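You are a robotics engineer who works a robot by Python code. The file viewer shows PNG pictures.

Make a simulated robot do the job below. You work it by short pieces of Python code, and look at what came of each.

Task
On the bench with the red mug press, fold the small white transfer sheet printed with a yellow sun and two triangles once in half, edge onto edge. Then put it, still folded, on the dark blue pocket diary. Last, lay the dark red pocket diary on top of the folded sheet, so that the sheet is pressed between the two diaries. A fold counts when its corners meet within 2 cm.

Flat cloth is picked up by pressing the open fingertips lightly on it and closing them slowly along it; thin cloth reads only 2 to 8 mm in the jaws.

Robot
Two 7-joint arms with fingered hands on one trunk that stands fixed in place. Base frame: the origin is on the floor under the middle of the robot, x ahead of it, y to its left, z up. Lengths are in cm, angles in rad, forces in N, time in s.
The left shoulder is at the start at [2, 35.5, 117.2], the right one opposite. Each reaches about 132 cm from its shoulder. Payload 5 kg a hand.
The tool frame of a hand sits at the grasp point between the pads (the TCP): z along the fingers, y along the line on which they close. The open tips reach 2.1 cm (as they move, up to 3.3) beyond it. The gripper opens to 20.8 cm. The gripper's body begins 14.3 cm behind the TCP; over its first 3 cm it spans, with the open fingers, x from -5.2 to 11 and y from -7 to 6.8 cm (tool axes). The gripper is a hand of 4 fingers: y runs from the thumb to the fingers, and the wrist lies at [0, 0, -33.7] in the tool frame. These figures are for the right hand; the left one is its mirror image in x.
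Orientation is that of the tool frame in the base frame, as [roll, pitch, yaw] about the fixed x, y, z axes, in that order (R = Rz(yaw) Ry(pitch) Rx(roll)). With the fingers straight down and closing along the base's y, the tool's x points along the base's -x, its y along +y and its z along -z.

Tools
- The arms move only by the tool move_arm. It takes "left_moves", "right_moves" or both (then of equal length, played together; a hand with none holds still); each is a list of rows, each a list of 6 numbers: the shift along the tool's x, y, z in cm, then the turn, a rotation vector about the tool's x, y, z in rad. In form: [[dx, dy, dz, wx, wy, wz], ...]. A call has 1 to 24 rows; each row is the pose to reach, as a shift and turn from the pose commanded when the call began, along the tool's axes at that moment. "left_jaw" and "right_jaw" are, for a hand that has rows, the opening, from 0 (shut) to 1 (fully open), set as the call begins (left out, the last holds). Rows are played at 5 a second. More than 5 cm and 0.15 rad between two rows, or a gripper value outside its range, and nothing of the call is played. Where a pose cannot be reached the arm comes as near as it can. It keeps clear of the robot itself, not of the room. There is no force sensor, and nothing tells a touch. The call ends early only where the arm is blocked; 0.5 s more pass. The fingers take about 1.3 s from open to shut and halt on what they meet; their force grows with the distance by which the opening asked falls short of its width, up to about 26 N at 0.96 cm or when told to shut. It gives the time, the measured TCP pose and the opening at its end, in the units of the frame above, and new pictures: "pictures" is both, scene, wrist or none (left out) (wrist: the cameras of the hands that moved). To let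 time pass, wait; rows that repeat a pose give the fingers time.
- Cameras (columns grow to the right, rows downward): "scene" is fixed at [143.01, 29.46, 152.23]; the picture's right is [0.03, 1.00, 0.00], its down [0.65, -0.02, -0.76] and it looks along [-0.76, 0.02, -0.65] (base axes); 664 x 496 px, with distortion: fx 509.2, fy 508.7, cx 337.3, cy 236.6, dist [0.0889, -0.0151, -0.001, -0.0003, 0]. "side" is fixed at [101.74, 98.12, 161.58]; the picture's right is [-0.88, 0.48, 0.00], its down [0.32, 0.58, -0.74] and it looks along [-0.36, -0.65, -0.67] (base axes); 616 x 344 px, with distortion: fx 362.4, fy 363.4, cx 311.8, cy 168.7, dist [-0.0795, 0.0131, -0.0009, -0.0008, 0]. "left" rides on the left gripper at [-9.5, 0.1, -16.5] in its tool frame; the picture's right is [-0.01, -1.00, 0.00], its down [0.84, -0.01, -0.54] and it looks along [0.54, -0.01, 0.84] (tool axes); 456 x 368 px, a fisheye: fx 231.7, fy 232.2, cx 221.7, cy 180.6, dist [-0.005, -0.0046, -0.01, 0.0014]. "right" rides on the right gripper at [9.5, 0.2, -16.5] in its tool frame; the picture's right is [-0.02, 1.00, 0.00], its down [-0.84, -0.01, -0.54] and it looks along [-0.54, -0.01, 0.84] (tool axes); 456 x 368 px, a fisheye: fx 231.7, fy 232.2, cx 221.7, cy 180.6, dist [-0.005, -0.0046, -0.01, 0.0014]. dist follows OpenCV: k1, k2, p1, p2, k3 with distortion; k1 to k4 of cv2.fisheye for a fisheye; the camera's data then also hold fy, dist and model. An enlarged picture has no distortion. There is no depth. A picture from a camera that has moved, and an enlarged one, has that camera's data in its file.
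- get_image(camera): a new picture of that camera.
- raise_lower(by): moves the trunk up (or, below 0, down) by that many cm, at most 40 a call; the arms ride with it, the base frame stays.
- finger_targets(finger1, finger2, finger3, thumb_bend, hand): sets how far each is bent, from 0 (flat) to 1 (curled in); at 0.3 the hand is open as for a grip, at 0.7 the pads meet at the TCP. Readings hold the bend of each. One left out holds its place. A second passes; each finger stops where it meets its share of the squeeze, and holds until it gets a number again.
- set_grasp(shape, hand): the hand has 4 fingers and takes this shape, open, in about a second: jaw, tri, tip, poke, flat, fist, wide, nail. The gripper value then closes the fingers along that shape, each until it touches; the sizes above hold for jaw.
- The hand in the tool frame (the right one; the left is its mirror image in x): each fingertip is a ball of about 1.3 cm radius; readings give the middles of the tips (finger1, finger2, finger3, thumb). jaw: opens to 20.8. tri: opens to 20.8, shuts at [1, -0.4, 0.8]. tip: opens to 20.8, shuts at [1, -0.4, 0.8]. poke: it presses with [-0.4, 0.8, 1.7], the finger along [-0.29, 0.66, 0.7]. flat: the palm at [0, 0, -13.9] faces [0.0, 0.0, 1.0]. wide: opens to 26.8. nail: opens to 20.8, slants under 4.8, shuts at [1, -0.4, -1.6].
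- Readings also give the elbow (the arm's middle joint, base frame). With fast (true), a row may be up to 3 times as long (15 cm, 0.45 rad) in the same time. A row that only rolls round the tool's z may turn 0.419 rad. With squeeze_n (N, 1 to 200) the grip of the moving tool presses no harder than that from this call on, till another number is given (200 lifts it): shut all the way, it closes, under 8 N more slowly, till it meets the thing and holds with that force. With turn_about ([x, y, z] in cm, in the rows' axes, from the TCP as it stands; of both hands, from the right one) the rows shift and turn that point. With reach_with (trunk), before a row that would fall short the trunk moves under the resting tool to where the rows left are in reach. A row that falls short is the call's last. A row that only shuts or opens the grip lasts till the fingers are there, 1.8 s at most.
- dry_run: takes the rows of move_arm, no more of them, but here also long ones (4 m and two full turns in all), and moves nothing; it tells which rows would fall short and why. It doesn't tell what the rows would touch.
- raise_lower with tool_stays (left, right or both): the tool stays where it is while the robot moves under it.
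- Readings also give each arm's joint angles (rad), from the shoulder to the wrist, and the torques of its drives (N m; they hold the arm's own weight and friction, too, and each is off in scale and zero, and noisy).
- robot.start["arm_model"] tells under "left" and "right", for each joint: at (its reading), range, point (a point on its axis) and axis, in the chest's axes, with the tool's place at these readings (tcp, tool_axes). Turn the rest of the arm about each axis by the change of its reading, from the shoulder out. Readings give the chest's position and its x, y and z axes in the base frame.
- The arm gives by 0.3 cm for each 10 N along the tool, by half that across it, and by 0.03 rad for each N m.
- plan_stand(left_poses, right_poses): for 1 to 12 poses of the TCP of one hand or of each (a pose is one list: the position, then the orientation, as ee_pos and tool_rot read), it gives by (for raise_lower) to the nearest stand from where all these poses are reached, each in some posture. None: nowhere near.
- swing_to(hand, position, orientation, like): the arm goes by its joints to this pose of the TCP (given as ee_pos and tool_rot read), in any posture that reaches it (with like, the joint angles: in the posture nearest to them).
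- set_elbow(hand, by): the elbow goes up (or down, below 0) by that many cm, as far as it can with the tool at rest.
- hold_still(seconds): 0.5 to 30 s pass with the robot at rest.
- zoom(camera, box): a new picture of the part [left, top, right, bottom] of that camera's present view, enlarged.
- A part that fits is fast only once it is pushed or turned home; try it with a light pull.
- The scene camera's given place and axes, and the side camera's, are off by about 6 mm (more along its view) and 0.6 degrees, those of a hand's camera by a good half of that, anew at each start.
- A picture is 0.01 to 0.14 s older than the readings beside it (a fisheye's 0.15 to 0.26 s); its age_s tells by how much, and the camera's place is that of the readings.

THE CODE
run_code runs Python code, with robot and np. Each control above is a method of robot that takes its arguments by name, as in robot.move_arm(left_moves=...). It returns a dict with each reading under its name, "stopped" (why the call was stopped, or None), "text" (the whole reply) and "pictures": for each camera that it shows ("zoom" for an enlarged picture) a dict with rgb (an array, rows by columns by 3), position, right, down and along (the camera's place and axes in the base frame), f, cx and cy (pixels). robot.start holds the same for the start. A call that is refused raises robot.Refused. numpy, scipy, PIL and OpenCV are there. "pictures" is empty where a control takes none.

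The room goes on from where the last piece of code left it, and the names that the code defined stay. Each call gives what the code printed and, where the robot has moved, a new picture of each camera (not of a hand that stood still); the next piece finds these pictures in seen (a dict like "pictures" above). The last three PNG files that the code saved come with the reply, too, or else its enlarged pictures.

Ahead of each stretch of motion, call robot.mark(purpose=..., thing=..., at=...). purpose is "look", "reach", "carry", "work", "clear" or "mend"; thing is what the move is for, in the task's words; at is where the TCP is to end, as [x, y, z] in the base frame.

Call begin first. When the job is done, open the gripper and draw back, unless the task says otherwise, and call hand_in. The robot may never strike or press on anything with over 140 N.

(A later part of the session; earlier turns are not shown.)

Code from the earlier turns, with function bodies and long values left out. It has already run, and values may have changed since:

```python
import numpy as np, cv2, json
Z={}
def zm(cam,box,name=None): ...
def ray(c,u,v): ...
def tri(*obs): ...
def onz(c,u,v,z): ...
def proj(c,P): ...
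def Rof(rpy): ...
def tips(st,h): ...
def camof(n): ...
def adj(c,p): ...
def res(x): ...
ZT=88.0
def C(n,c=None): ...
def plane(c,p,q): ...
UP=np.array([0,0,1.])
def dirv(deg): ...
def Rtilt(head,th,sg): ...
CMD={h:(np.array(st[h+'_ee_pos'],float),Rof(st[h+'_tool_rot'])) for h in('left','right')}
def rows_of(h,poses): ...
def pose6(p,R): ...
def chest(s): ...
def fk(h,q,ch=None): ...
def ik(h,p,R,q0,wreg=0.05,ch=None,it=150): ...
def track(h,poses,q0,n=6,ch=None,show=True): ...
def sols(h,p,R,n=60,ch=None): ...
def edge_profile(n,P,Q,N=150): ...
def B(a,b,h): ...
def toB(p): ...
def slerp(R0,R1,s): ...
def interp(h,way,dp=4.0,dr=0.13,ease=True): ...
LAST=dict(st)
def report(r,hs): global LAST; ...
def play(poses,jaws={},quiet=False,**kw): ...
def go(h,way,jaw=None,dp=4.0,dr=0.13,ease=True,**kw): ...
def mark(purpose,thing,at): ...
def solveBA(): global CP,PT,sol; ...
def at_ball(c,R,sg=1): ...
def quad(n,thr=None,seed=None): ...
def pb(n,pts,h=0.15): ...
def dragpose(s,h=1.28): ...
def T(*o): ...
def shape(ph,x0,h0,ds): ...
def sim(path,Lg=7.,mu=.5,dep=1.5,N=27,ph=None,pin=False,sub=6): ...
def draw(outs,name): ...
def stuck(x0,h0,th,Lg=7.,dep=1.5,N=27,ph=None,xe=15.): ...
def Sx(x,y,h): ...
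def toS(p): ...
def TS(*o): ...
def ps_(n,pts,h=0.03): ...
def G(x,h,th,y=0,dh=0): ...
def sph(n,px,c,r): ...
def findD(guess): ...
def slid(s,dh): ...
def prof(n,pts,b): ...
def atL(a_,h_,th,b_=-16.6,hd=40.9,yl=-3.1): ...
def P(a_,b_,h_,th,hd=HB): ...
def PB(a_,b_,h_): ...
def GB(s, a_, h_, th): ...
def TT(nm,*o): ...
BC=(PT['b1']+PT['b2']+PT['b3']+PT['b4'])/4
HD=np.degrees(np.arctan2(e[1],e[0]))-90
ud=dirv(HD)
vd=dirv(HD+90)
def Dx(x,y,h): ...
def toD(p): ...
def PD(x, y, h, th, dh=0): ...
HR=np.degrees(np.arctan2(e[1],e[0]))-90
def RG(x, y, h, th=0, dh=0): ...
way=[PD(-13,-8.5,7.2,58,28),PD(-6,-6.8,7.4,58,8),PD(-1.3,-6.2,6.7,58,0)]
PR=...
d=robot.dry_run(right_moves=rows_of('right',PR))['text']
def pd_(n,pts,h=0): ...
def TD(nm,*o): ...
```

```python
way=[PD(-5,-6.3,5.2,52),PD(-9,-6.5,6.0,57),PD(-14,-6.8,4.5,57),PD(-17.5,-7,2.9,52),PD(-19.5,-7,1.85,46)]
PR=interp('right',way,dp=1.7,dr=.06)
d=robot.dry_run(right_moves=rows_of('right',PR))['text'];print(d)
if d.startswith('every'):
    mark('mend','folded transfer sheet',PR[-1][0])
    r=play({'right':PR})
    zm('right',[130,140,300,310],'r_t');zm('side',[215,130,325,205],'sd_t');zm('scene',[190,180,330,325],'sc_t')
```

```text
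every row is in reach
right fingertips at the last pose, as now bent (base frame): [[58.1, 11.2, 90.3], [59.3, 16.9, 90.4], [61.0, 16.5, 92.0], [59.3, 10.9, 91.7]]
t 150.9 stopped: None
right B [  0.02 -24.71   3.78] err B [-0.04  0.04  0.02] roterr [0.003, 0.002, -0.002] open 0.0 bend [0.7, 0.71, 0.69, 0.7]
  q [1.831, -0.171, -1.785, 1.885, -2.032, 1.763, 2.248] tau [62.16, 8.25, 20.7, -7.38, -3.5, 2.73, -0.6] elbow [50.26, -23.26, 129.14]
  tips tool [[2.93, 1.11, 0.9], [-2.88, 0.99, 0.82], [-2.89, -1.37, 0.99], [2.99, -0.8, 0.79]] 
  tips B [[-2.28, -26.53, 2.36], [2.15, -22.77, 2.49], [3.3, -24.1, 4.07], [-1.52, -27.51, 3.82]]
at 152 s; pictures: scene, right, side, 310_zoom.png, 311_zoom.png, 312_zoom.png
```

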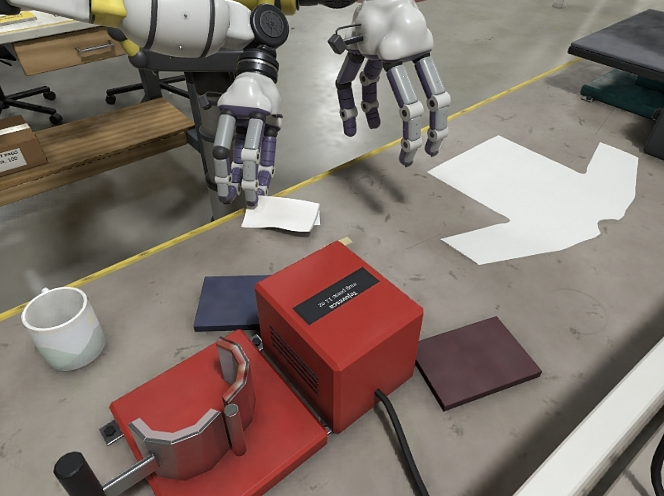

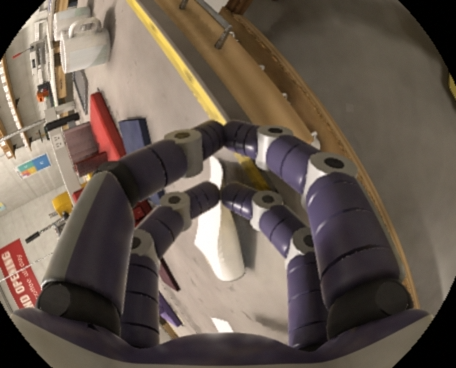

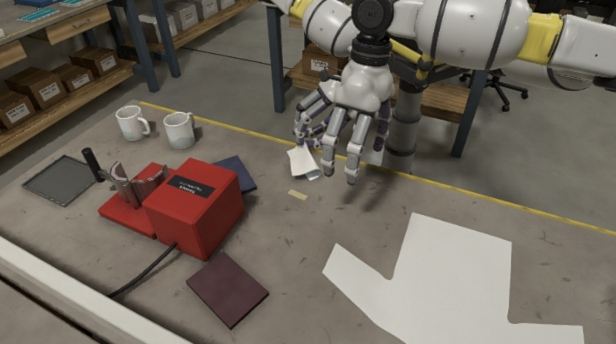

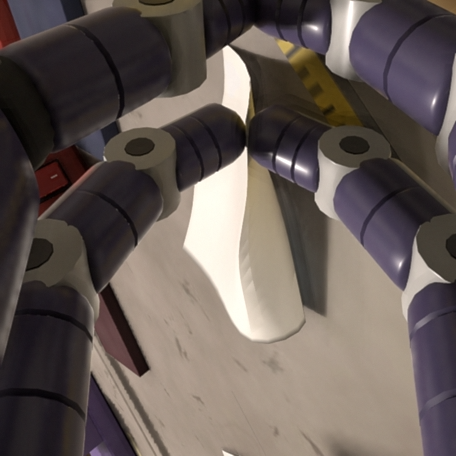

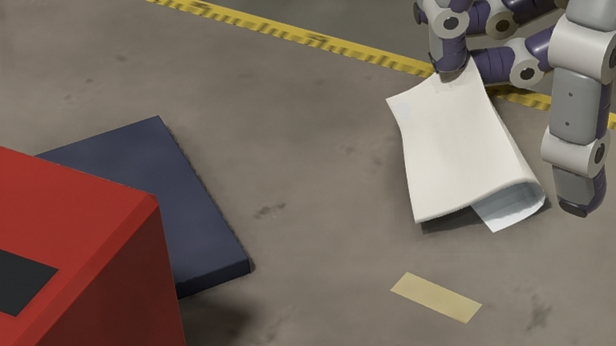

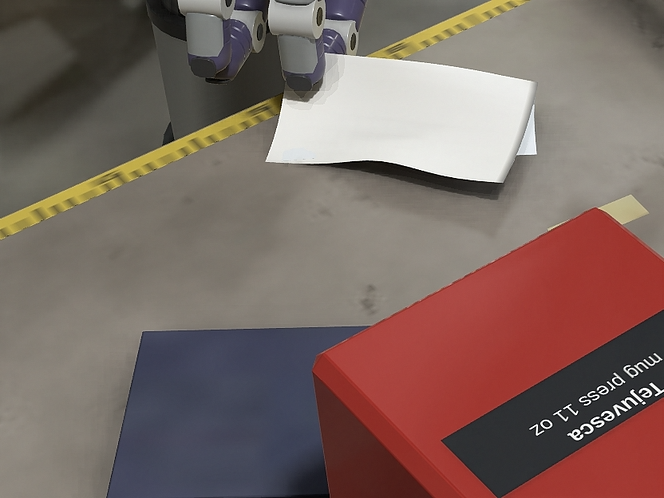

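```python
pd_('sc_t',[(143,331),(370,326),(106,497)]);pd_('sd_t',[(159,116),(249,260),(34,156)])
TD('A',('sc_t',265,162),('sd_t',386,99));TD('B',('sc_t',502,183),('sd_t',416,222),('r_t',184,246));TD('C',('sc_t',536,154),('sd_t',493,232))
pd_('sd_t',[(493,232),(471,205),(544,205)],-1.25)
g=robot.get_image(camera='scene')['pictures']['scene'];Z['sc_g']=g;pd_('sc_g',[(205,277),(193,328)])
zm('side',[280,140,330,186],'sd_f');zm('scene',[185,265,275,340],'sc_f')
```

```text
sc_t (143, 331) [ 1.1  -9.78  0.  ]
sc_t (370, 326) [-1.22  1.41  0.  ]
sc_t (106, 497) [11.62 -7.57  0.  ]
sd_t (159, 116) [ 1.11 -9.74  0.  ]
sd_t (249, 260) [-2.16  5.92  0.  ]
sd_t (34, 156) [ 9.63 -8.01  0.  ]
A [-14.44  -8.54  -1.31] [0.02, 0.02]
B [-12.63   6.01   0.69] [0.16, 0.28, 0.19]
C [-17.66   6.73  -1.19] [0.01, 0.01]
sd_t (493, 232) [-17.67   6.69  -1.25]
sd_t (471, 205) [-17.05   3.82  -1.25]
sd_t (544, 205) [-21.59   5.22  -1.25]
sc_g (205, 277) [ 1.2 -9.7  0. ]
sc_g (193, 328) [12.14 -7.44  0.  ]
at 155 s; pictures: 315_zoom.png, 316_zoom.png
```

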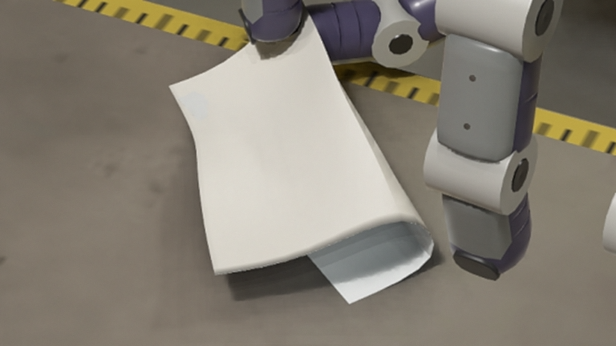

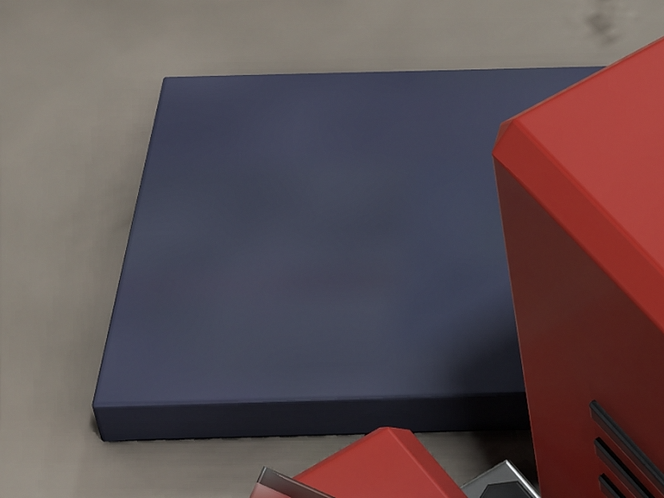

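```python
for n,pts in(('r_blue',[(85,301),(110,298),(89,326),(0,308),(72,297)]),('r_b3',[(72,91),(68,50),(35,58),(66,45),(60,0)])):
    for p in pts: q=onz(C(n),*p,ZT+.3);print(n,p,q,toD(q))
for o in ([('r_blue',224,320),('r_b3',48,255)],[('r_blue',253,318),('r_b3',49,287)]):
    p,e=tri(*[(C(n),a_,b_) for n,a_,b_ in o]);print('switch',p,toD(p),e)
BN=(onz(C('sd_t'),249,260,BC[2])+onz(C('sc_f'),92,404,BC[2]))/2
b1n=onz(C('sc_f'),163,77,BC[2]);b2n=onz(C('sc_f'),92,404,BC[2]);b4n=onz(C('sd_t'),249,260,BC[2])
print(BN,b1n,b2n,b4n,np.degrees(np.arctan2(*(b4n-b1n)[1::-1]))-90,np.degrees(np.arctan2(*(b2n-b1n)[1::-1])))
```

```text
r_blue (85, 301) [93.07 17.83 88.3 ] [12.52  0.89 -1.1 ]
r_blue (110, 298) [91.93 19.55 88.3 ] [11.05  2.35 -1.1 ]
r_blue (89, 326) [95.7  19.39 88.3 ] [14.78  2.97 -1.1 ]
r_blue (0, 308) [96.61 11.75 88.3 ] [17.24 -4.33 -1.1 ]
r_blue (72, 297) [93.06 16.66 88.3 ] [12.75 -0.25 -1.1 ]
r_b3 (72, 91) [91.82 19.6  88.3 ] [10.93  2.37 -1.1 ]
r_b3 (68, 50) [92.74 17.75 88.3 ] [12.22  0.75 -1.1 ]
r_b3 (35, 58) [94.88 20.4  88.3 ] [13.77  3.78 -1.1 ]
r_b3 (66, 45) [92.95 17.63 88.3 ] [12.45  0.67 -1.1 ]
r_b3 (60, 0) [94.   15.82 88.3 ] [13.85 -0.88 -1.1 ]
switch [87.99 27.46 90.83] [5.57 9.27 1.43] [0.1, 0.1]
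switch [87.08 29.51 90.82] [ 4.25 11.08  1.42] [0.04, 0.04]
[85.18 17.76 89.4 ] [79.71  9.71 89.4 ] [90.63  9.75 89.4 ] [79.74 25.77 89.4 ] -0.100054790333715 0.22863102754607756
at 155 s; pictures: none, as the robot has not moved
```

```python
print(tri((C('sc_full'),221,337),(C('sd_all'),191,50)),tri((C('sc_full'),130,422),(C('sd_all'),105,45)),tri((C('sc_full'),68,462),(C('sd_all'),49,25)))
BN=np.array([85.2,17.75,BC[2]]);HN=0.05
def GBl(c,hd,y,h,th=0):  # left pair at y along a diary with centre c, tips' centres h above the bench
    R=Rtilt(hd,th,1);return np.r_[c[:2],ZT]+dirv(hd+90)*y+UP*h-R@np.array([2.9,0,.88]),R
BT=Dx(-2,-2.2,0)
way=[(np.array([72,30,110.]),Rtilt(18,4,1)),(np.array([82,13,106.]),Rtilt(4,0,1)),GBl(BN,HN,-5.3,8),GBl(BN,HN,-5.3,1.5),GBl(BT,HD,-5.3,1.6)]
print(robot.dry_run(left_moves=rows_of('left',way))['text'])
track('left',way,LAST['left_joint angles'])
```

```text
(array([101.03,  16.75,  99.65]), [0.14, 0.14]) (array([112.39,   8.68,  99.61]), [0.07, 0.07]) (array([118.51,   5.81, 103.86]), [0.01, 0.01])
every row is in reach
left fingertips at the last pose, as now bent (base frame): [[84.1, 5.2, 89.6], [85.3, 10.9, 89.6], [69.0, 14.3, 89.6], [67.7, 8.7, 89.7]]
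[ 2.2   0.65 -1.94  1.62 -1.15  1.56 -1.94] 0.0 elbow [ 37.44  63.58 141.12] wrist [ 69.76  29.27 143.62]
[ 2.01  0.27 -1.88  1.16 -1.11  1.58 -2.24] 0.0 elbow [ 47.82  45.48 137.61] wrist [ 82.   13.  139.7]
[ 1.9   0.18 -1.91  1.07 -1.16  1.5  -2.33] 0.0 elbow [ 50.45  41.43 132.44] wrist [ 85.21   9.55 130.58]
[ 1.84  0.19 -1.93  1.1  -1.19  1.43 -2.31] 0.0 elbow [ 51.23  41.86 129.49] wrist [ 85.21   9.55 124.08]
[ 1.9   0.31 -1.92  1.42 -1.22  1.38 -2.32] 0.0 elbow [ 49.47  47.68 131.82] wrist [ 76.53   9.77 124.18]
at 158 s; pictures: scene, side
```

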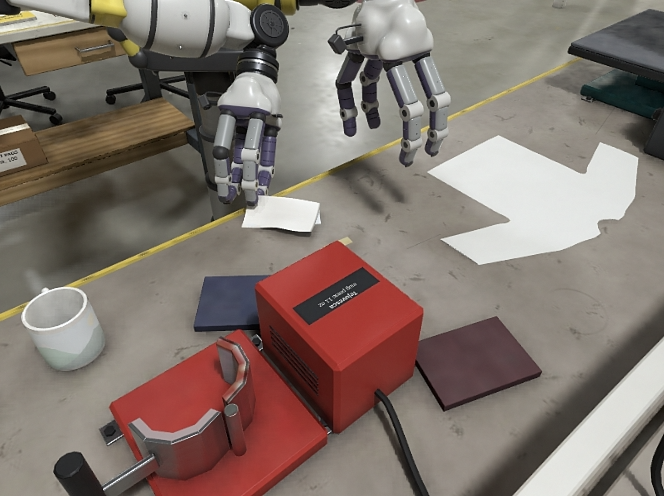

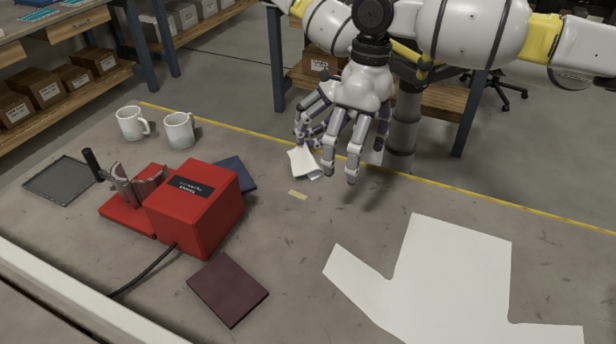

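```python
mark('mend','dark blue pocket diary',way[3][0])
r=go('left',way[:2]+[GBl(BN,HN,-5.3,5.5)],jaw=0.62,dp=4.2)
zm('left',[100,110,340,330],'l_t')
```

```text
t 161.3 stopped: None
left B [ 18.37 -44.35   6.28] err B [ 0.1   0.08 -0.1 ] roterr [-0.004, 0.0, -0.004] open 12.86 bend [0.45, 0.45, 0.45, 0.46]
  q [1.874, 0.19, -1.911, 1.087, -1.178, 1.47, -2.311] tau [72.65, 0.86, 23.21, -10.61, -0.01, -0.11, 0.08] elbow [50.58, 41.63, 131.11]
  tips tool [[-2.93, 7.71, 0.94], [2.93, 7.68, 0.82], [2.89, -7.77, 0.87], [-2.97, -7.64, 0.83]] 
  tips B [[22.73, -51.35, 5.37], [26.26, -46.67, 5.49], [13.95, -37.34, 5.38], [10.5, -42.08, 5.42]]
at 162 s; pictures: scene, left, side, 320_zoom.png
```

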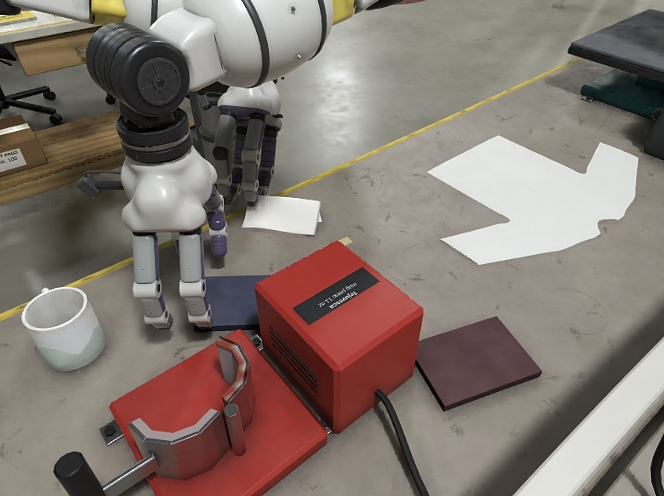

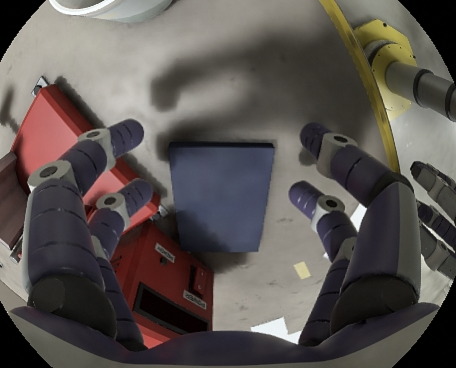

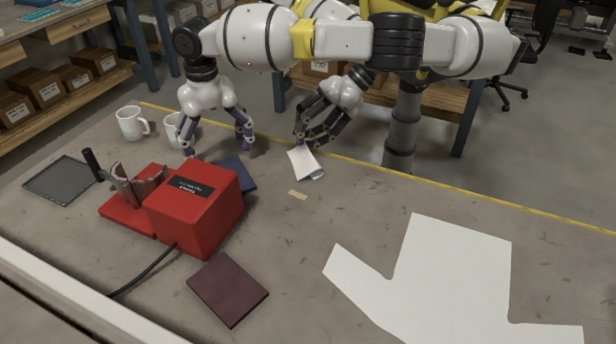

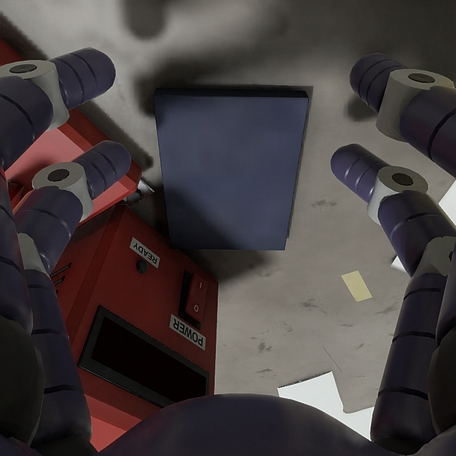

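```python
cs=[onz(C('l_t'),*p,BC[2]) for p in((155,96),(308,98),(284,249),(169,248))];print(np.array(cs))
for p in((141,168),(90,115),(45,80)): print('plate bottom?',onz(C('l_t'),*p,ZT+.1))
for p in((135,180),(75,130),(20,75)): print('plate top?',onz(C('l_t'),*p,ZT+2.3))
cn=np.mean(cs,0);print(cn)
if np.linalg.norm(cn[:2]-BN[:2])<.5:
    BN[:2]=(BN[:2]+cn[:2])/2
    r=play({'left':[GBl(BN,HN,-5.5,h_) for h_ in(4.2,2.8,1.9,1.55)]})
    r=play({'left':[GBl(BN,HN,-5.5,1.55)]*3},{'left':0.485})
```

```text
[[90.65  9.7  89.4 ]
 [79.93  9.7  89.4 ]
 [80.05 25.51 89.4 ]
 [91.07 25.52 89.4 ]]
plate bottom? [92.9  16.98 88.1 ]
plate bottom? [96.14 11.95 88.1 ]
plate bottom? [98.77  9.15 88.1 ]
plate top? [92.8  16.51 90.3 ]
plate top? [96.42 12.01 90.3 ]
plate top? [98.98  7.93 90.3 ]
[85.43 17.61 89.4 ]
t 165.9 stopped: None
left B [ 18.21 -44.83   2.36] err B [ 0.01 -0.12 -0.07] roterr [-0.001, 0.002, 0.006] open 12.86 bend [0.45, 0.45, 0.45, 0.46]
  q [1.833, 0.188, -1.918, 1.093, -1.204, 1.435, -2.311] tau [71.76, 1.4, 22.38, -9.29, 0.22, -0.25, 0.32] elbow [51.5, 41.59, 129.21]
  tips tool [[-2.93, 7.71, 0.94], [2.93, 7.68, 0.82], [2.89, -7.77, 0.87], [-2.97, -7.64, 0.83]] 
  tips B [[22.5, -51.87, 1.42], [26.07, -47.23, 1.55], [13.85, -37.77, 1.49], [10.36, -42.48, 1.52]]
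t 168.2 stopped: None
left B [ 18.22 -44.72   2.44] err B [ 0.01 -0.01  0.01] roterr [-0.002, 0.002, 0.003] open 10.16 bend [0.51, 0.5, 0.5, 0.51]
  q [1.834, 0.188, -1.918, 1.096, -1.204, 1.435, -2.307] tau [73.22, 0.25, 23.03, -8.44, 0.18, -0.25, 0.04] elbow [51.33, 41.61, 128.97]
  tips tool [[-2.9, 6.29, 0.77], [2.85, 6.61, 0.77], [2.91, -6.5, 0.82], [-2.93, -6.3, 0.82]] 
  tips B [[21.42, -50.86, 1.67], [25.19, -46.5, 1.69], [14.86, -38.44, 1.62], [11.44, -43.18, 1.6]]
at 168 s; pictures: scene, left, side
```

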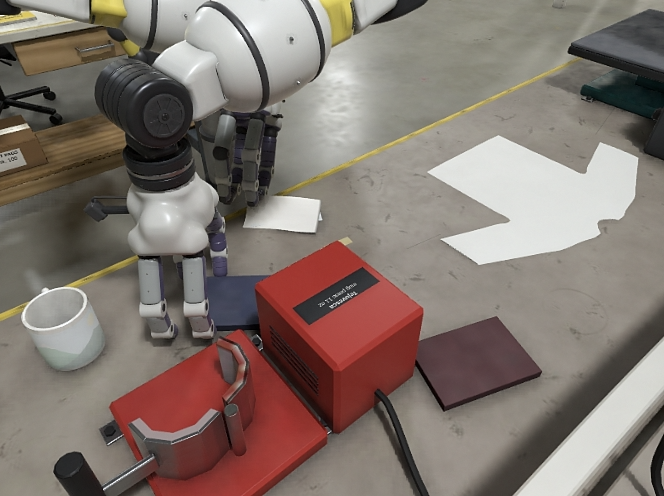

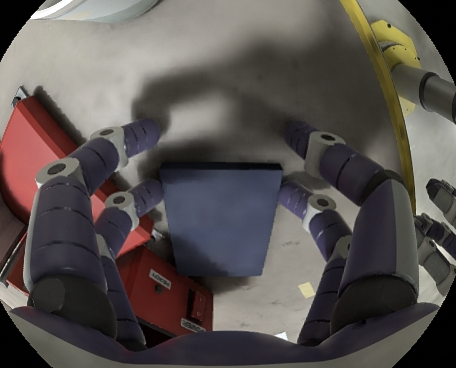

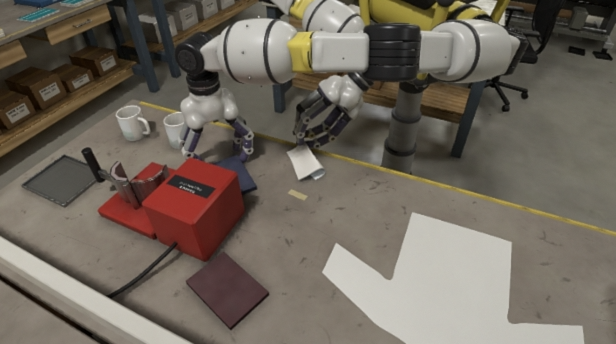

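```python
print(CMD)
zm('scene',[220,230,420,380],'sc_a1')
zm('side',[250,90,450,230],'sd_a1')
```

```text
{'left': (array([85.32,  9.28, 90.43]), array([[-0.,  1.,  0.],
       [ 1.,  0.,  0.],
       [ 0.,  0., -1.]])), 'right': (array([58.78, 14.03, 91.76]), array([[-0.21, -0.68,  0.7 ],
       [-0.98,  0.14, -0.15],
       [-0.  , -0.72, -0.69]]))}
at 171 s; pictures: 325_zoom.png, 326_zoom.png
```

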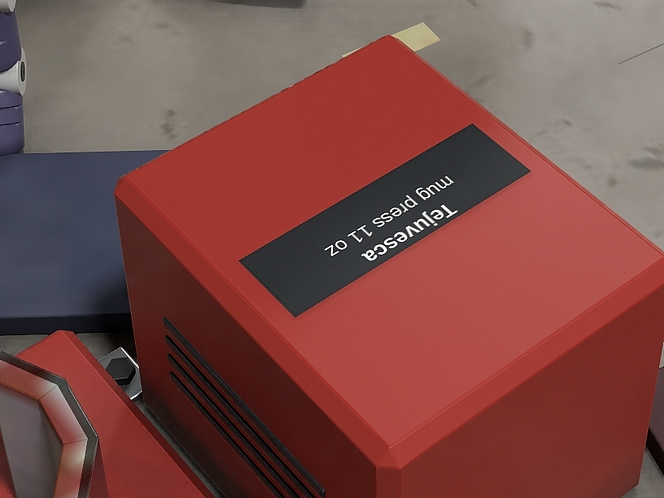

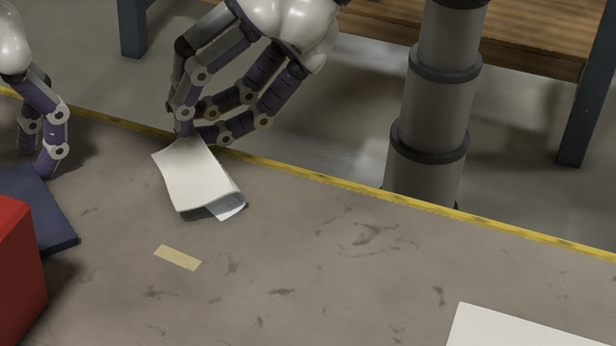

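```python
from PIL import Image
ims=[robot.get_image(camera=c)['pictures'][c]['rgb'] for c in ('scene','side','left','right')]
W=Image.new('RGB',(664+616,496+368))
W.paste(Image.fromarray(ims[0]),(0,0));W.paste(Image.fromarray(ims[1]),(664,0));W.paste(Image.fromarray(ims[2]),(0,496));W.paste(Image.fromarray(ims[3]),(664,496))
W.save('all.png')
print(BN,HN,BT)
```

```text
[85.31 17.68 89.4 ] 0.05 [78.22 17.8  89.4 ]
at 175 s; pictures: all.png
```

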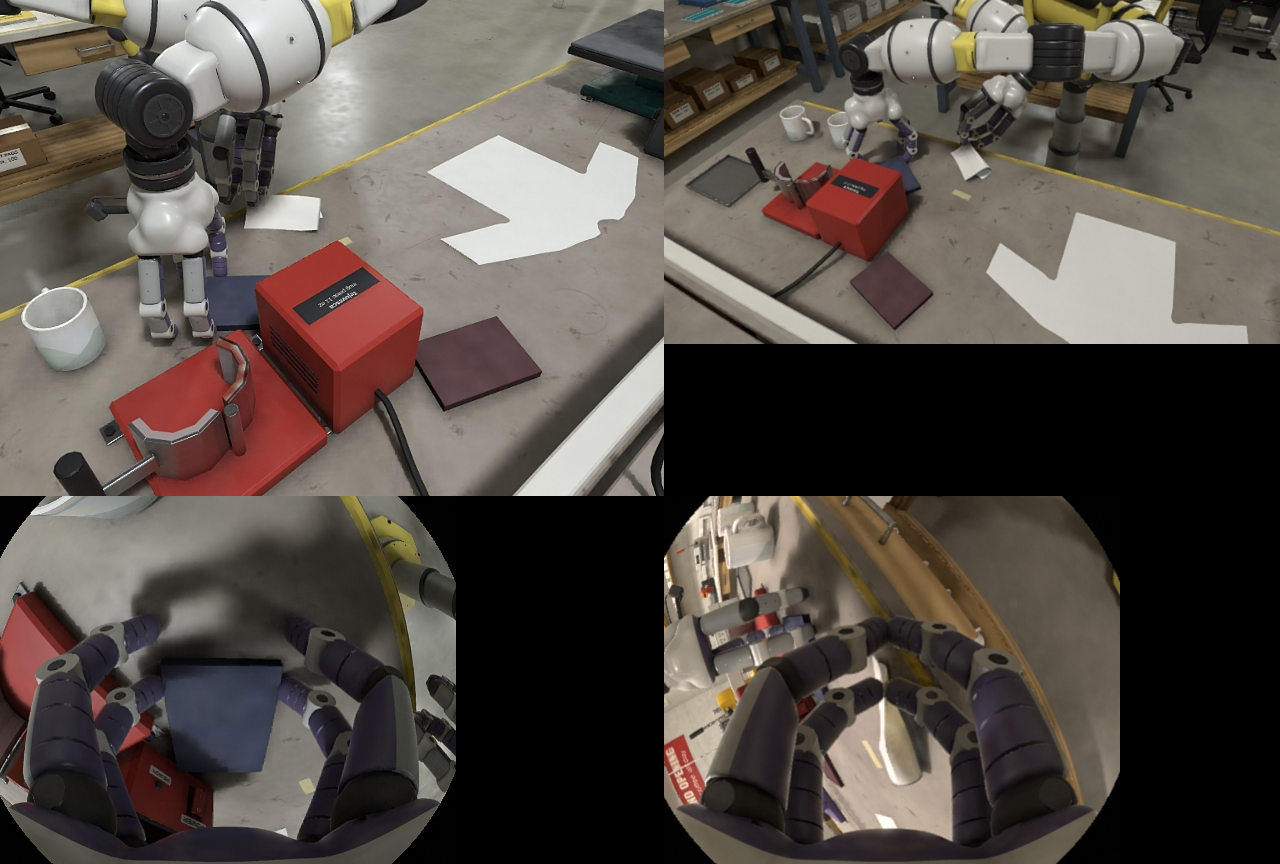

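```python
tg=GBl(BT,HD,-5.5,1.6)
mid=GBl(BN+np.array([-3.0,-0.1,0]),HN-3,-5.5,1.6)
mark('mend','dark blue pocket diary',tg[0])
r=go('left',[mid,tg],dp=1.5,dr=.06)
zm('side',[170,100,370,240],'sd_a2')
zm('scene',[130,170,350,350],'sc_a2')
```

```text
t 176.6 stopped: None
left B [ 11.35 -39.06   2.49] err B [-0.04  0.02  0.01] roterr [-0.006, -0.0, 0.001] open 10.14 bend [0.51, 0.5, 0.5, 0.51]
  q [1.899, 0.307, -1.922, 1.424, -1.225, 1.377, -2.321] tau [65.24, 1.77, 26.97, -7.61, 0.22, -0.1, 0.03] elbow [49.39, 47.51, 131.75]
  tips tool [[-2.9, 6.29, 0.77], [2.96, 6.51, 0.75], [2.91, -6.39, 0.78], [-2.93, -6.3, 0.82]] 
  tips B [[13.22, -45.74, 1.76], [17.83, -42.1, 1.78], [9.42, -32.32, 1.67], [5.04, -36.17, 1.63]]
at 177 s; pictures: scene, left, side, 332_zoom.png, 333_zoom.png
```

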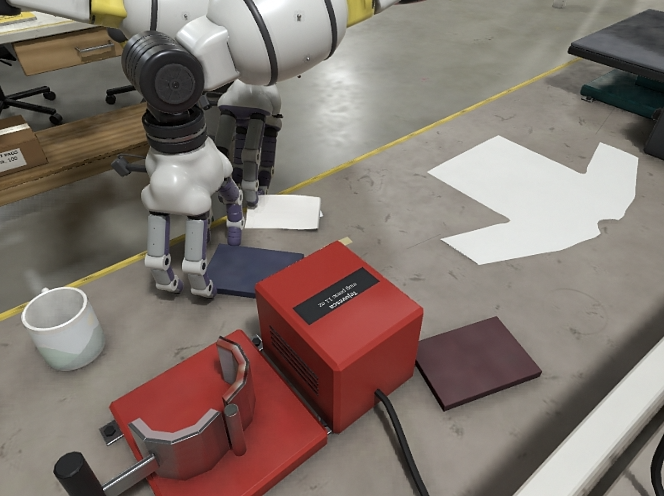

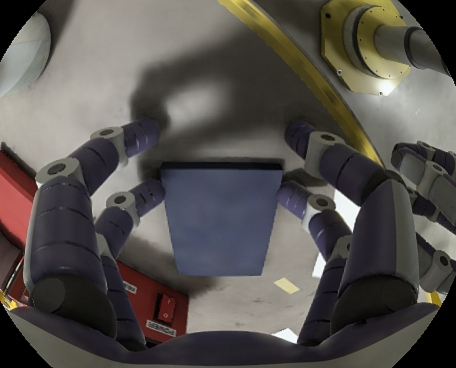

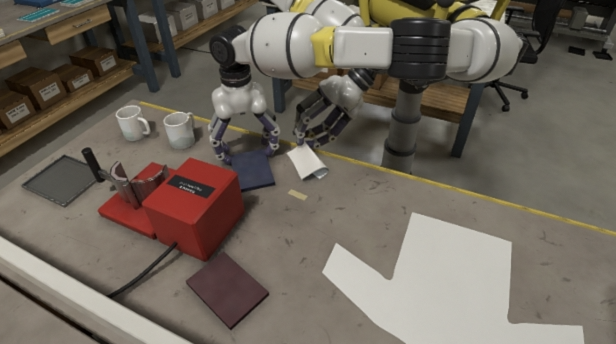

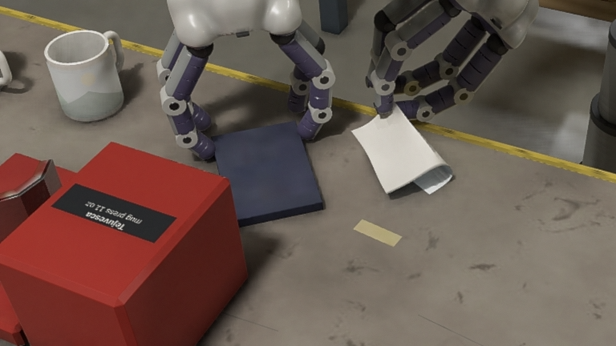

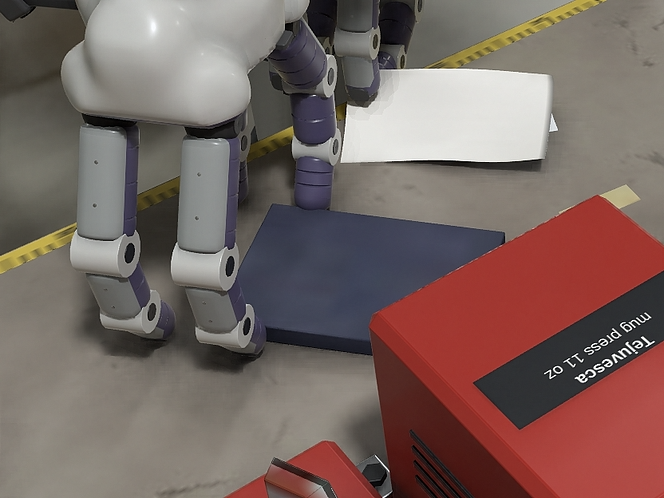

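```python
pd_('sc_a2',[(274,205),(505,233)])
pd_('sd_a2',[(213,137),(298,122),(324,203),(238,220)])
zm('side',[280,130,340,190],'sd_a3')
zm('scene',[240,180,330,250],'sc_a3')
zm('right',[170,120,320,300],'r_a3')
```

```text
sc_a2 (274, 205) [ -7.48 -10.11   0.  ]
sc_a2 (505, 233) [-7.43  5.78  0.  ]
sd_a2 (213, 137) [  3.22 -10.27   0.  ]
sd_a2 (298, 122) [ -7.79 -10.09   0.  ]
sd_a2 (324, 203) [-7.64  5.85  0.  ]
sd_a2 (238, 220) [2.46 5.7  0.  ]
at 180 s; pictures: 335_zoom.png, 336_zoom.png, 337_zoom.png
```

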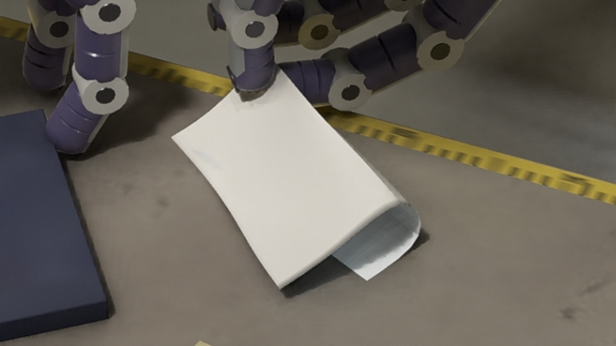

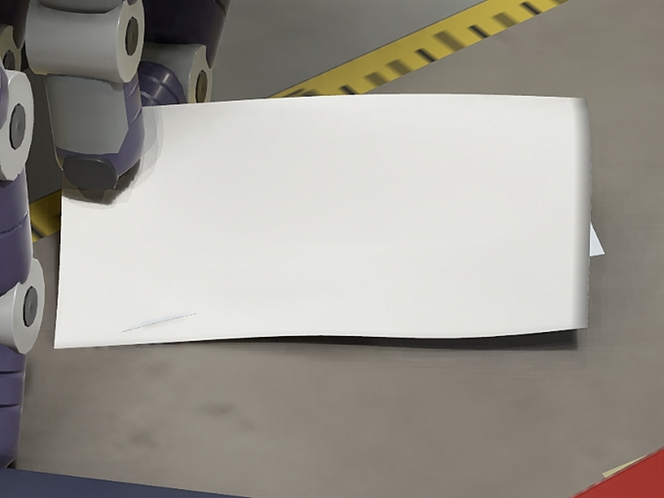

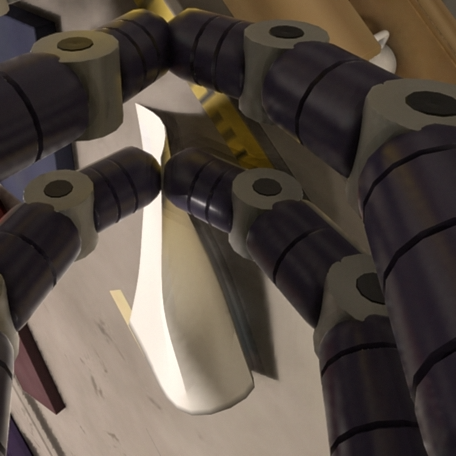

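```python
BX,BY=-2.1,-2.2     # new centre of the blue diary in the D frame
def LD(x,y,h,th=0,dh=0):
    R=Rtilt(HD+dh,th,1);return Dx(x,y,h)-.85*R[:,2],R
print(toD(CMD['left'][0]))
wl=[LD(-2.1,-10.6,3.5),LD(-3,-8,9),LD(-7,3,13,0,4),LD(-12,14,15,0,10),LD(-15,23,15,0,15)]
pl=[CMD['left']]*2+interp('left',wl,4.0,.12)
print(len(pl),wl[-1][0])
d=robot.dry_run(left_moves=rows_of('left',pl));print(d['text'])
```

```text
[ -2.   -10.6    1.08]
14 [ 70.7   45.14 105.25]
every row is in reach
left fingertips at the last pose, as now bent (base frame): [[77.1, 42.6, 104.5], [76.9, 48.4, 104.5], [64.2, 47.7, 104.5], [64.6, 41.9, 104.5]]
at 183 s; pictures: scene, side
```

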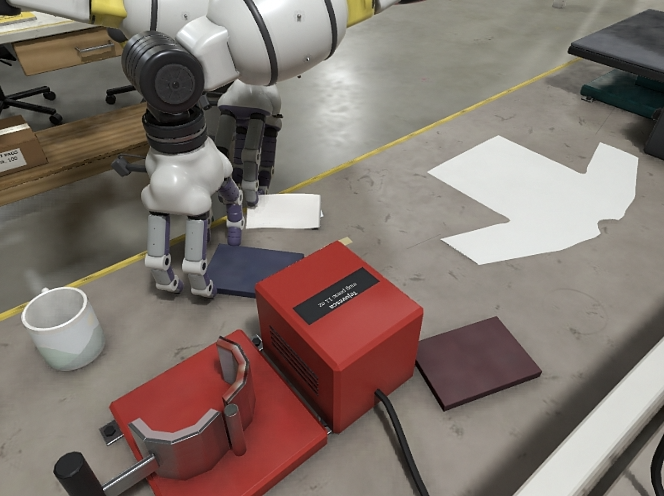

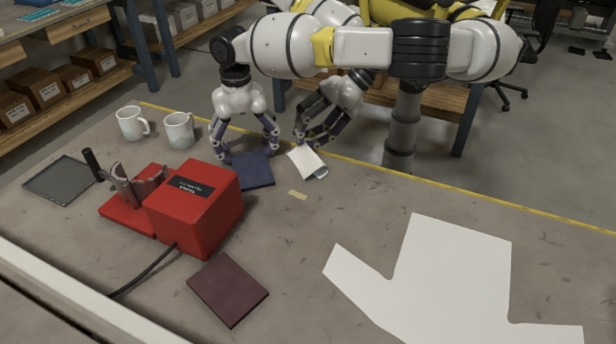

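```python
mark('clear','dark blue pocket diary',wl[-1][0])
r=play({'left':pl},{'left':0.62})
wr=[PD(-19.5,-7.3,6,45),PD(-18,-8,11,42),PD(-14,-8.4,12,40)]
mark('carry','folded transfer sheet',wr[-1][0])
r=go('right',wr,dp=2.5,dr=.08)
zm('side',[240,100,350,200],'sd_a4')
zm('scene',[200,140,350,280],'sc_a4')
```

```text
t 188.7 stopped: None
left B [28.54 -7.3  17.29] err B [0.04 0.07 0.04] roterr [-0.002, -0.012, -0.003] open 12.83 bend [0.45, 0.45, 0.45, 0.46]
  q [2.136, 0.885, -1.941, 1.63, -1.21, 1.623, -2.395] tau [53.89, -13.49, 26.07, -10.33, 0.18, -0.19, 0.05] elbow [32.37, 72.9, 135.0]
  tips tool [[-2.93, 7.72, 0.86], [2.89, 7.72, 0.78], [2.88, -7.75, 0.83], [-2.93, -7.69, 0.81]] 
  tips B [[33.26, -14.09, 16.48], [36.54, -9.28, 16.49], [23.76, -0.56, 16.41], [20.53, -5.4, 16.5]]
t 190.8 stopped: None
right B [  2.79 -30.06  14.02] err B [ 0.18 -0.18  0.03] roterr [-0.002, 0.001, -0.003] open 0.0 bend [0.7, 0.71, 0.69, 0.7]
  q [1.953, -0.037, -1.677, 1.803, -1.85, 1.681, 2.018] tau [67.03, 12.57, 20.83, -11.48, -3.32, 1.4, -0.83] elbow [49.52, -30.28, 135.62]
  tips tool [[2.93, 1.11, 0.9], [-2.88, 0.99, 0.82], [-2.89, -1.37, 0.99], [2.99, -0.8, 0.79]] 
  tips B [[0.39, -31.76, 12.63], [4.83, -28.02, 12.75], [6.09, -29.46, 14.13], [1.25, -32.86, 13.94]]
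at 191 s; pictures: scene, right, left, side, 342_zoom.png, 343_zoom.png
```

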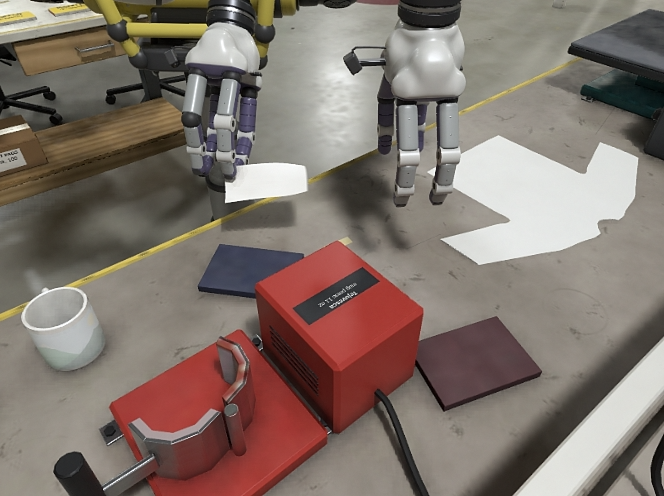

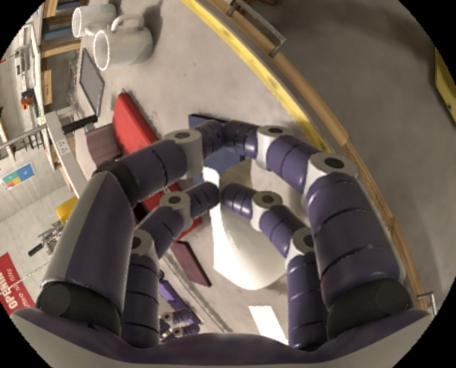

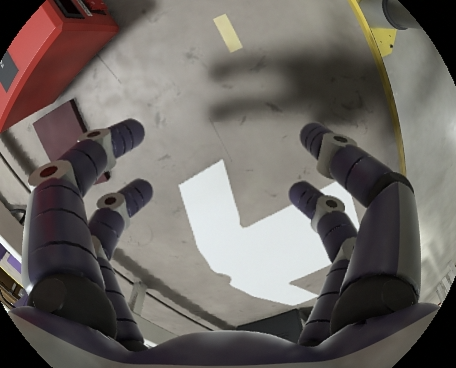

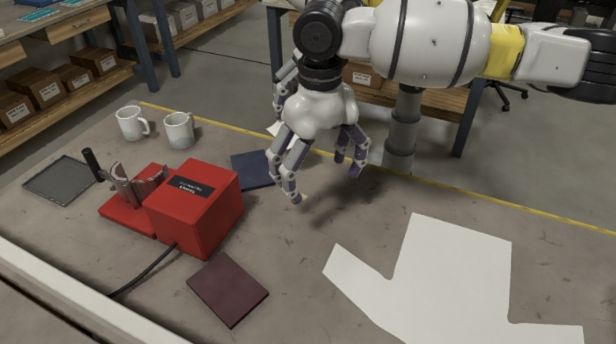

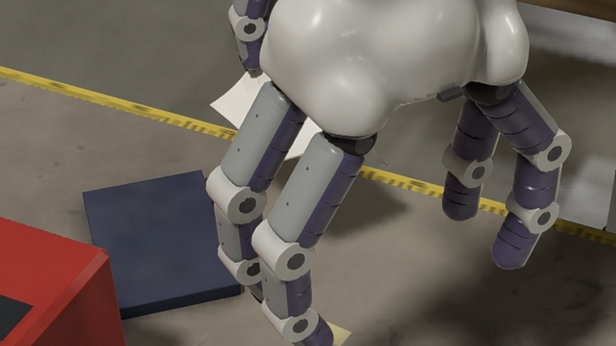

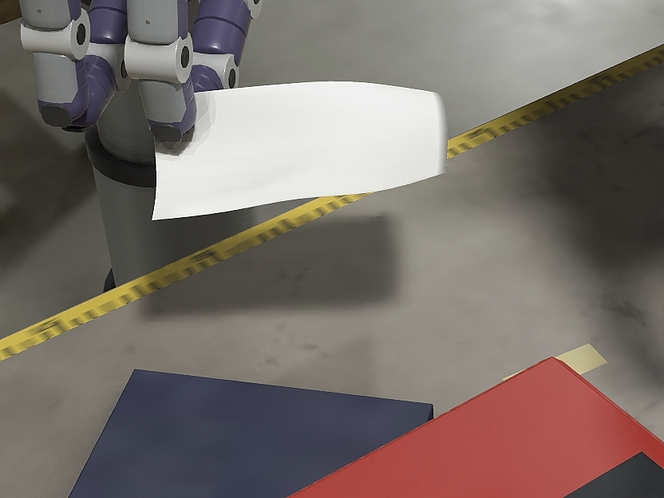

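```python
Rl=Rtilt(HR-8,0,1)
pl=interp('left',[(np.array([68,60,102.]),Rl)],3.0,.1)
pr=interp('right',[PD(-2.5,-8.4,12,40)],2.5,.1)
print(len(pl),len(pr))
d=robot.dry_run(left_moves=rows_of('left',pl),right_moves=rows_of('right',pr+[pr[-1]]*(len(pl)-len(pr))));print(d['text'])
if 'every row is in reach' in d['text']:
    mark('carry','folded transfer sheet',pr[-1][0])
    r=play({'left':pl,'right':pr})
    zm('side',[215,100,325,200],'sd_a5')
    zm('scene',[190,180,340,320],'sc_a5')
    zm('right',[150,130,330,310],'r_a5')
```

```text
7 6
every row is in reach
left fingertips at the last pose, as now bent (base frame): [[76.1, 58.7, 101.1], [75.0, 64.3, 101.2], [59.9, 61.4, 101.2], [61.0, 55.7, 101.2]]
right fingertips at the last pose, as now bent (base frame): [[74.3, 6.4, 100.6], [75.5, 12.1, 100.7], [77.4, 11.7, 102.1], [75.6, 6.0, 101.9]]
t 196.1 stopped: None
left B [35.46  6.01 14.09] err B [ 0.03 -0.04  0.09] roterr [-0.001, -0.0, 0.0] open 12.83 bend [0.45, 0.45, 0.45, 0.46]
  q [2.168, 1.084, -2.012, 1.625, -1.299, 1.651, -2.454] tau [46.75, -21.76, 28.21, -4.87, 0.2, 0.1, -0.29] elbow [25.08, 78.85, 130.65]
  tips tool [[-2.93, 7.72, 0.86], [2.89, 7.72, 0.78], [2.88, -7.75, 0.83], [-2.93, -7.69, 0.81]] 
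  tips B [[41.07, -0.05, 13.23], [43.66, 5.16, 13.31], [29.8, 12.04, 13.26], [27.27, 6.81, 13.28]]
right B [ 10.01 -38.76  13.91] err B [-0.07 -0.13 -0.08] roterr [0.002, 0.005, -0.001] open 0.0 bend [0.7, 0.71, 0.69, 0.7]
  q [1.923, 0.021, -1.73, 1.642, -1.909, 1.573, 1.827] tau [73.0, 7.5, 22.17, -11.33, -3.92, 1.25, -0.64] elbow [50.1, -33.0, 134.43]
  tips tool [[2.93, 1.11, 0.9], [-2.87, 0.89, 0.79], [-2.89, -1.37, 0.99], [2.99, -0.8, 0.79]] 
  tips B [[7.59, -40.46, 12.52], [12.08, -36.77, 12.72], [13.3, -38.17, 14.02], [8.45, -41.55, 13.83]]
at 197 s; pictures: scene, right, left, side, 347_zoom.png, 348_zoom.png, 349_zoom.png
```

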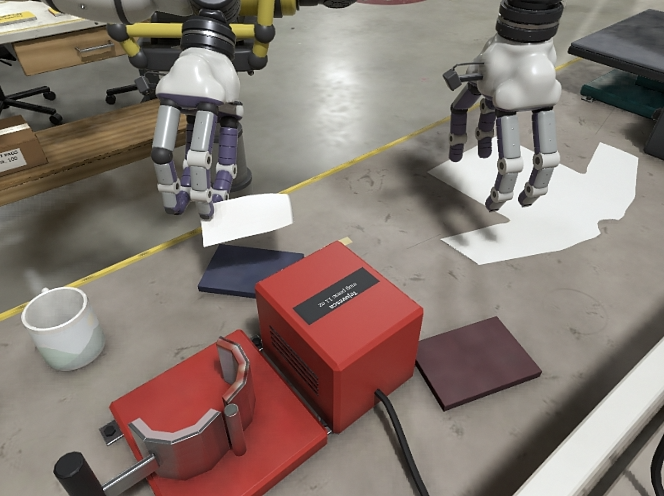

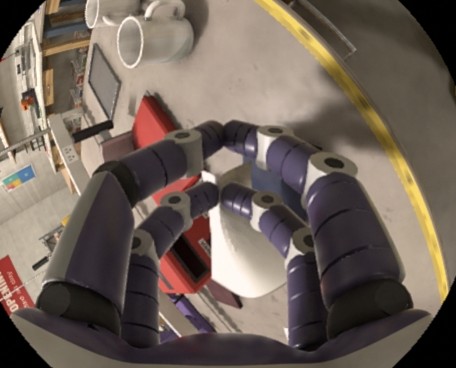

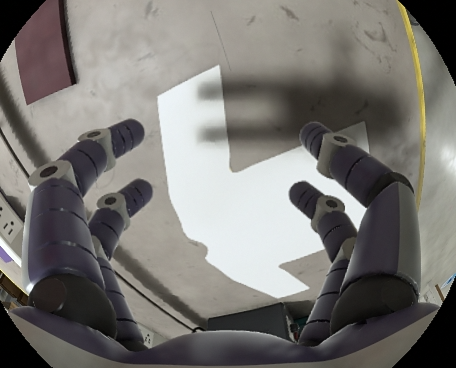

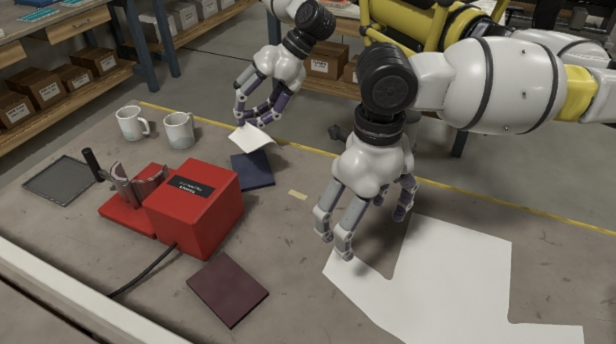

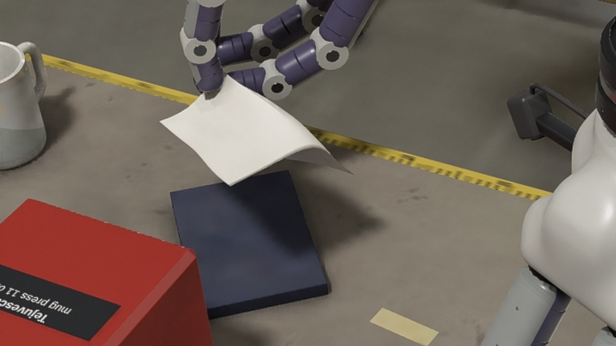

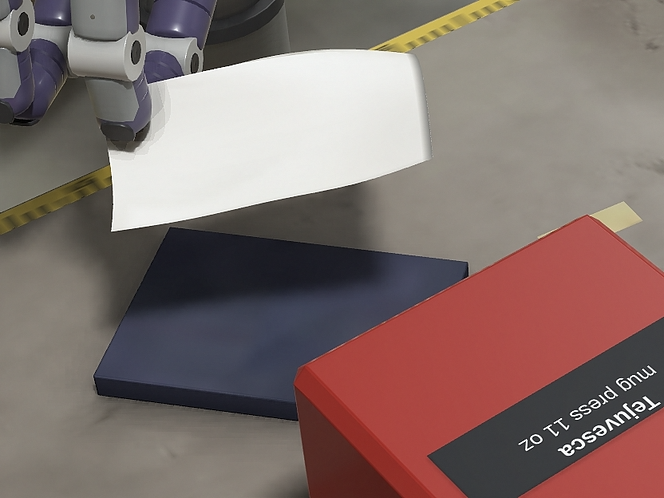

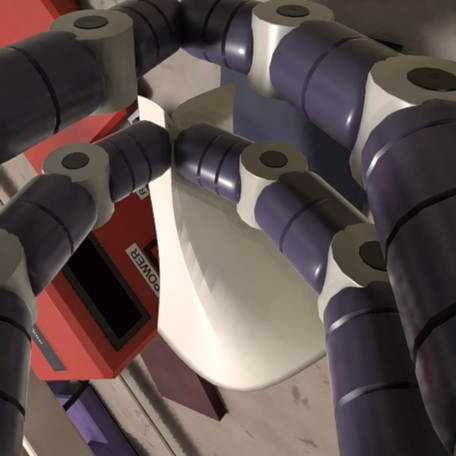

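```python
A_=TD('A',('sd_a5',161,122),('sc_a5',112,232),('r_a5',138,97))
B_=TD('B',('sd_a5',229,185),('sc_a5',431,158))
K_=TD('crease left',('sd_a5',305,146),('sc_a5',415,55))
K0=TD('crease right',('sd_a5',225,74),('sc_a5',105,92))
for h in (3,4,5,6,7,8,9,10,11,12):
    c=toD(onz(C('sd_a5'),353,174,BC[2]+h)); d=toD(onz(C('r_a5'),232,85,BC[2]+h))
    print(h,'C',c,'to K',np.linalg.norm(c-K_).round(1),'| D',d,'C-D',np.linalg.norm(c-d).round(1), 'D-pinch',np.linalg.norm(d-np.array([-2.5,-8.4,12])).round(1))
print('A-pinch',np.linalg.norm(A_-np.array([-2.5,-8.4,12])),'A-B',np.linalg.norm(A_-B_))
```

```text
A [ 2.88 -7.97  9.09] [0.3, 0.12, 0.23]
B [-0.75  6.02 12.43] [0.08, 0.08]
crease left [-7.14  3.8  13.12] [0.02, 0.02]
crease right [-3.04 -9.88 12.  ] [0.17, 0.17]
3 C [-12.34  -4.24   3.  ] to K 13.9 | D [ 0.57 -6.89  3.  ] C-D 13.2 D-pinch 9.6
4 C [-12.1   -3.01   4.  ] to K 12.4 | D [-0.08 -7.53  4.  ] C-D 12.8 D-pinch 8.4
5 C [-11.86  -1.78   5.  ] to K 10.9 | D [-0.73 -8.18  5.  ] C-D 12.8 D-pinch 7.2
6 C [-11.62  -0.54   6.  ] to K 9.5 | D [-1.39 -8.82  6.  ] C-D 13.2 D-pinch 6.1
7 C [-11.37   0.69   7.  ] to K 8.1 | D [-2.04 -9.46  7.  ] C-D 13.8 D-pinch 5.1
8 C [-11.13   1.92   8.  ] to K 6.8 | D [ -2.69 -10.1    8.  ] C-D 14.7 D-pinch 4.4
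9 C [-10.89   3.16   9.  ] to K 5.6 | D [ -3.34 -10.74   9.  ] C-D 15.8 D-pinch 3.9
10 C [-10.65   4.39  10.  ] to K 4.7 | D [ -4.   -11.38  10.  ] C-D 17.1 D-pinch 3.9
11 C [-10.4    5.62  11.  ] to K 4.3 | D [ -4.65 -12.03  11.  ] C-D 18.6 D-pinch 4.3
12 C [-10.16   6.86  12.  ] to K 4.4 | D [ -5.3  -12.67  12.  ] C-D 20.1 D-pinch 5.1
A-pinch 6.127339703989361 A-B 14.831294693065365
at 197 s; pictures: none, as the robot has not moved
```

```python
MD=np.stack([ud,vd,UP],1)   # D axes -> base
def unit(a): a=np.array(a,float);return a/np.linalg.norm(a)
P0=np.array([-2.5,-8.4,12.]);K0=np.array([-3.04,-9.88,12.]);M1=np.array([-7.8,3.4,12.9])
e_=unit(M1-K0);n_=np.array([.82,.27,.5]);n_=unit(n_-e_*(e_@n_));d_=np.cross(e_,n_)
O_=K0+e_*((P0-K0)@e_)
print(e_,n_,d_,O_)
def tc(p): p=np.array(p,float)-O_;return np.round([p@e_,p@d_,p@n_],2)
for nm,p in dict(P=P0,A=A_,B=B_,C=(-11.35,.8,7.1),D=(-1.3,-8.7,5.9),M1=M1).items(): print(nm,tc(p))
def LT(e,d,n=0,beta=45,back=0):  # left hand by its +x pair, in the tent's frame
    b=np.radians(beta);z=np.cos(b)*d_-np.sin(b)*e_;y=n_;R=MD@np.stack([np.cross(y,z),y,z],1)
    return Dx(*(O_+e*e_+d*d_+n*n_))-R@np.array([2.9,0,.85+back]),R
tg=LT(9.5,2.3);pre=LT(9.5,2.3,back=9)
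print(toD(tg[0]),toD(pre[0]),tg[1][:,2])
pl=interp('left',[(Dx(-17,22,19),slerp(CMD['left'][1],pre[1],.6)),pre],4,.13)
print(len(pl))
d=robot.dry_run(left_moves=rows_of('left',pl+[LT(9.5,2.3,back=4),tg,LT(9.5,3.5),LT(11,2)]));print(d['text'])
```

```text
[-0.34  0.94  0.06] [0.83 0.26 0.5 ] [ 0.45  0.22 -0.86] [-3.45 -8.74 12.08]
P [-0.    0.57  0.83]
A [-1.59  5.62  3.93]
B [12.98  4.19  6.27]
C [11.31  2.82 -6.51]
D [-1.07  6.32 -1.31]
M1 [12.93 -0.    0.  ]
[-6.32 -1.26 12.89] [-11.35   3.31  18.79] [ 0.44 -0.61 -0.66]
11
every row is in reach
left fingertips at the last pose, as now bent (base frame): [[80.1, 18.9, 107.6], [81.6, 23.5, 104.3], [68.3, 22.2, 96.6], [66.8, 17.6, 99.9]]
at 200 s; pictures: scene, side
```

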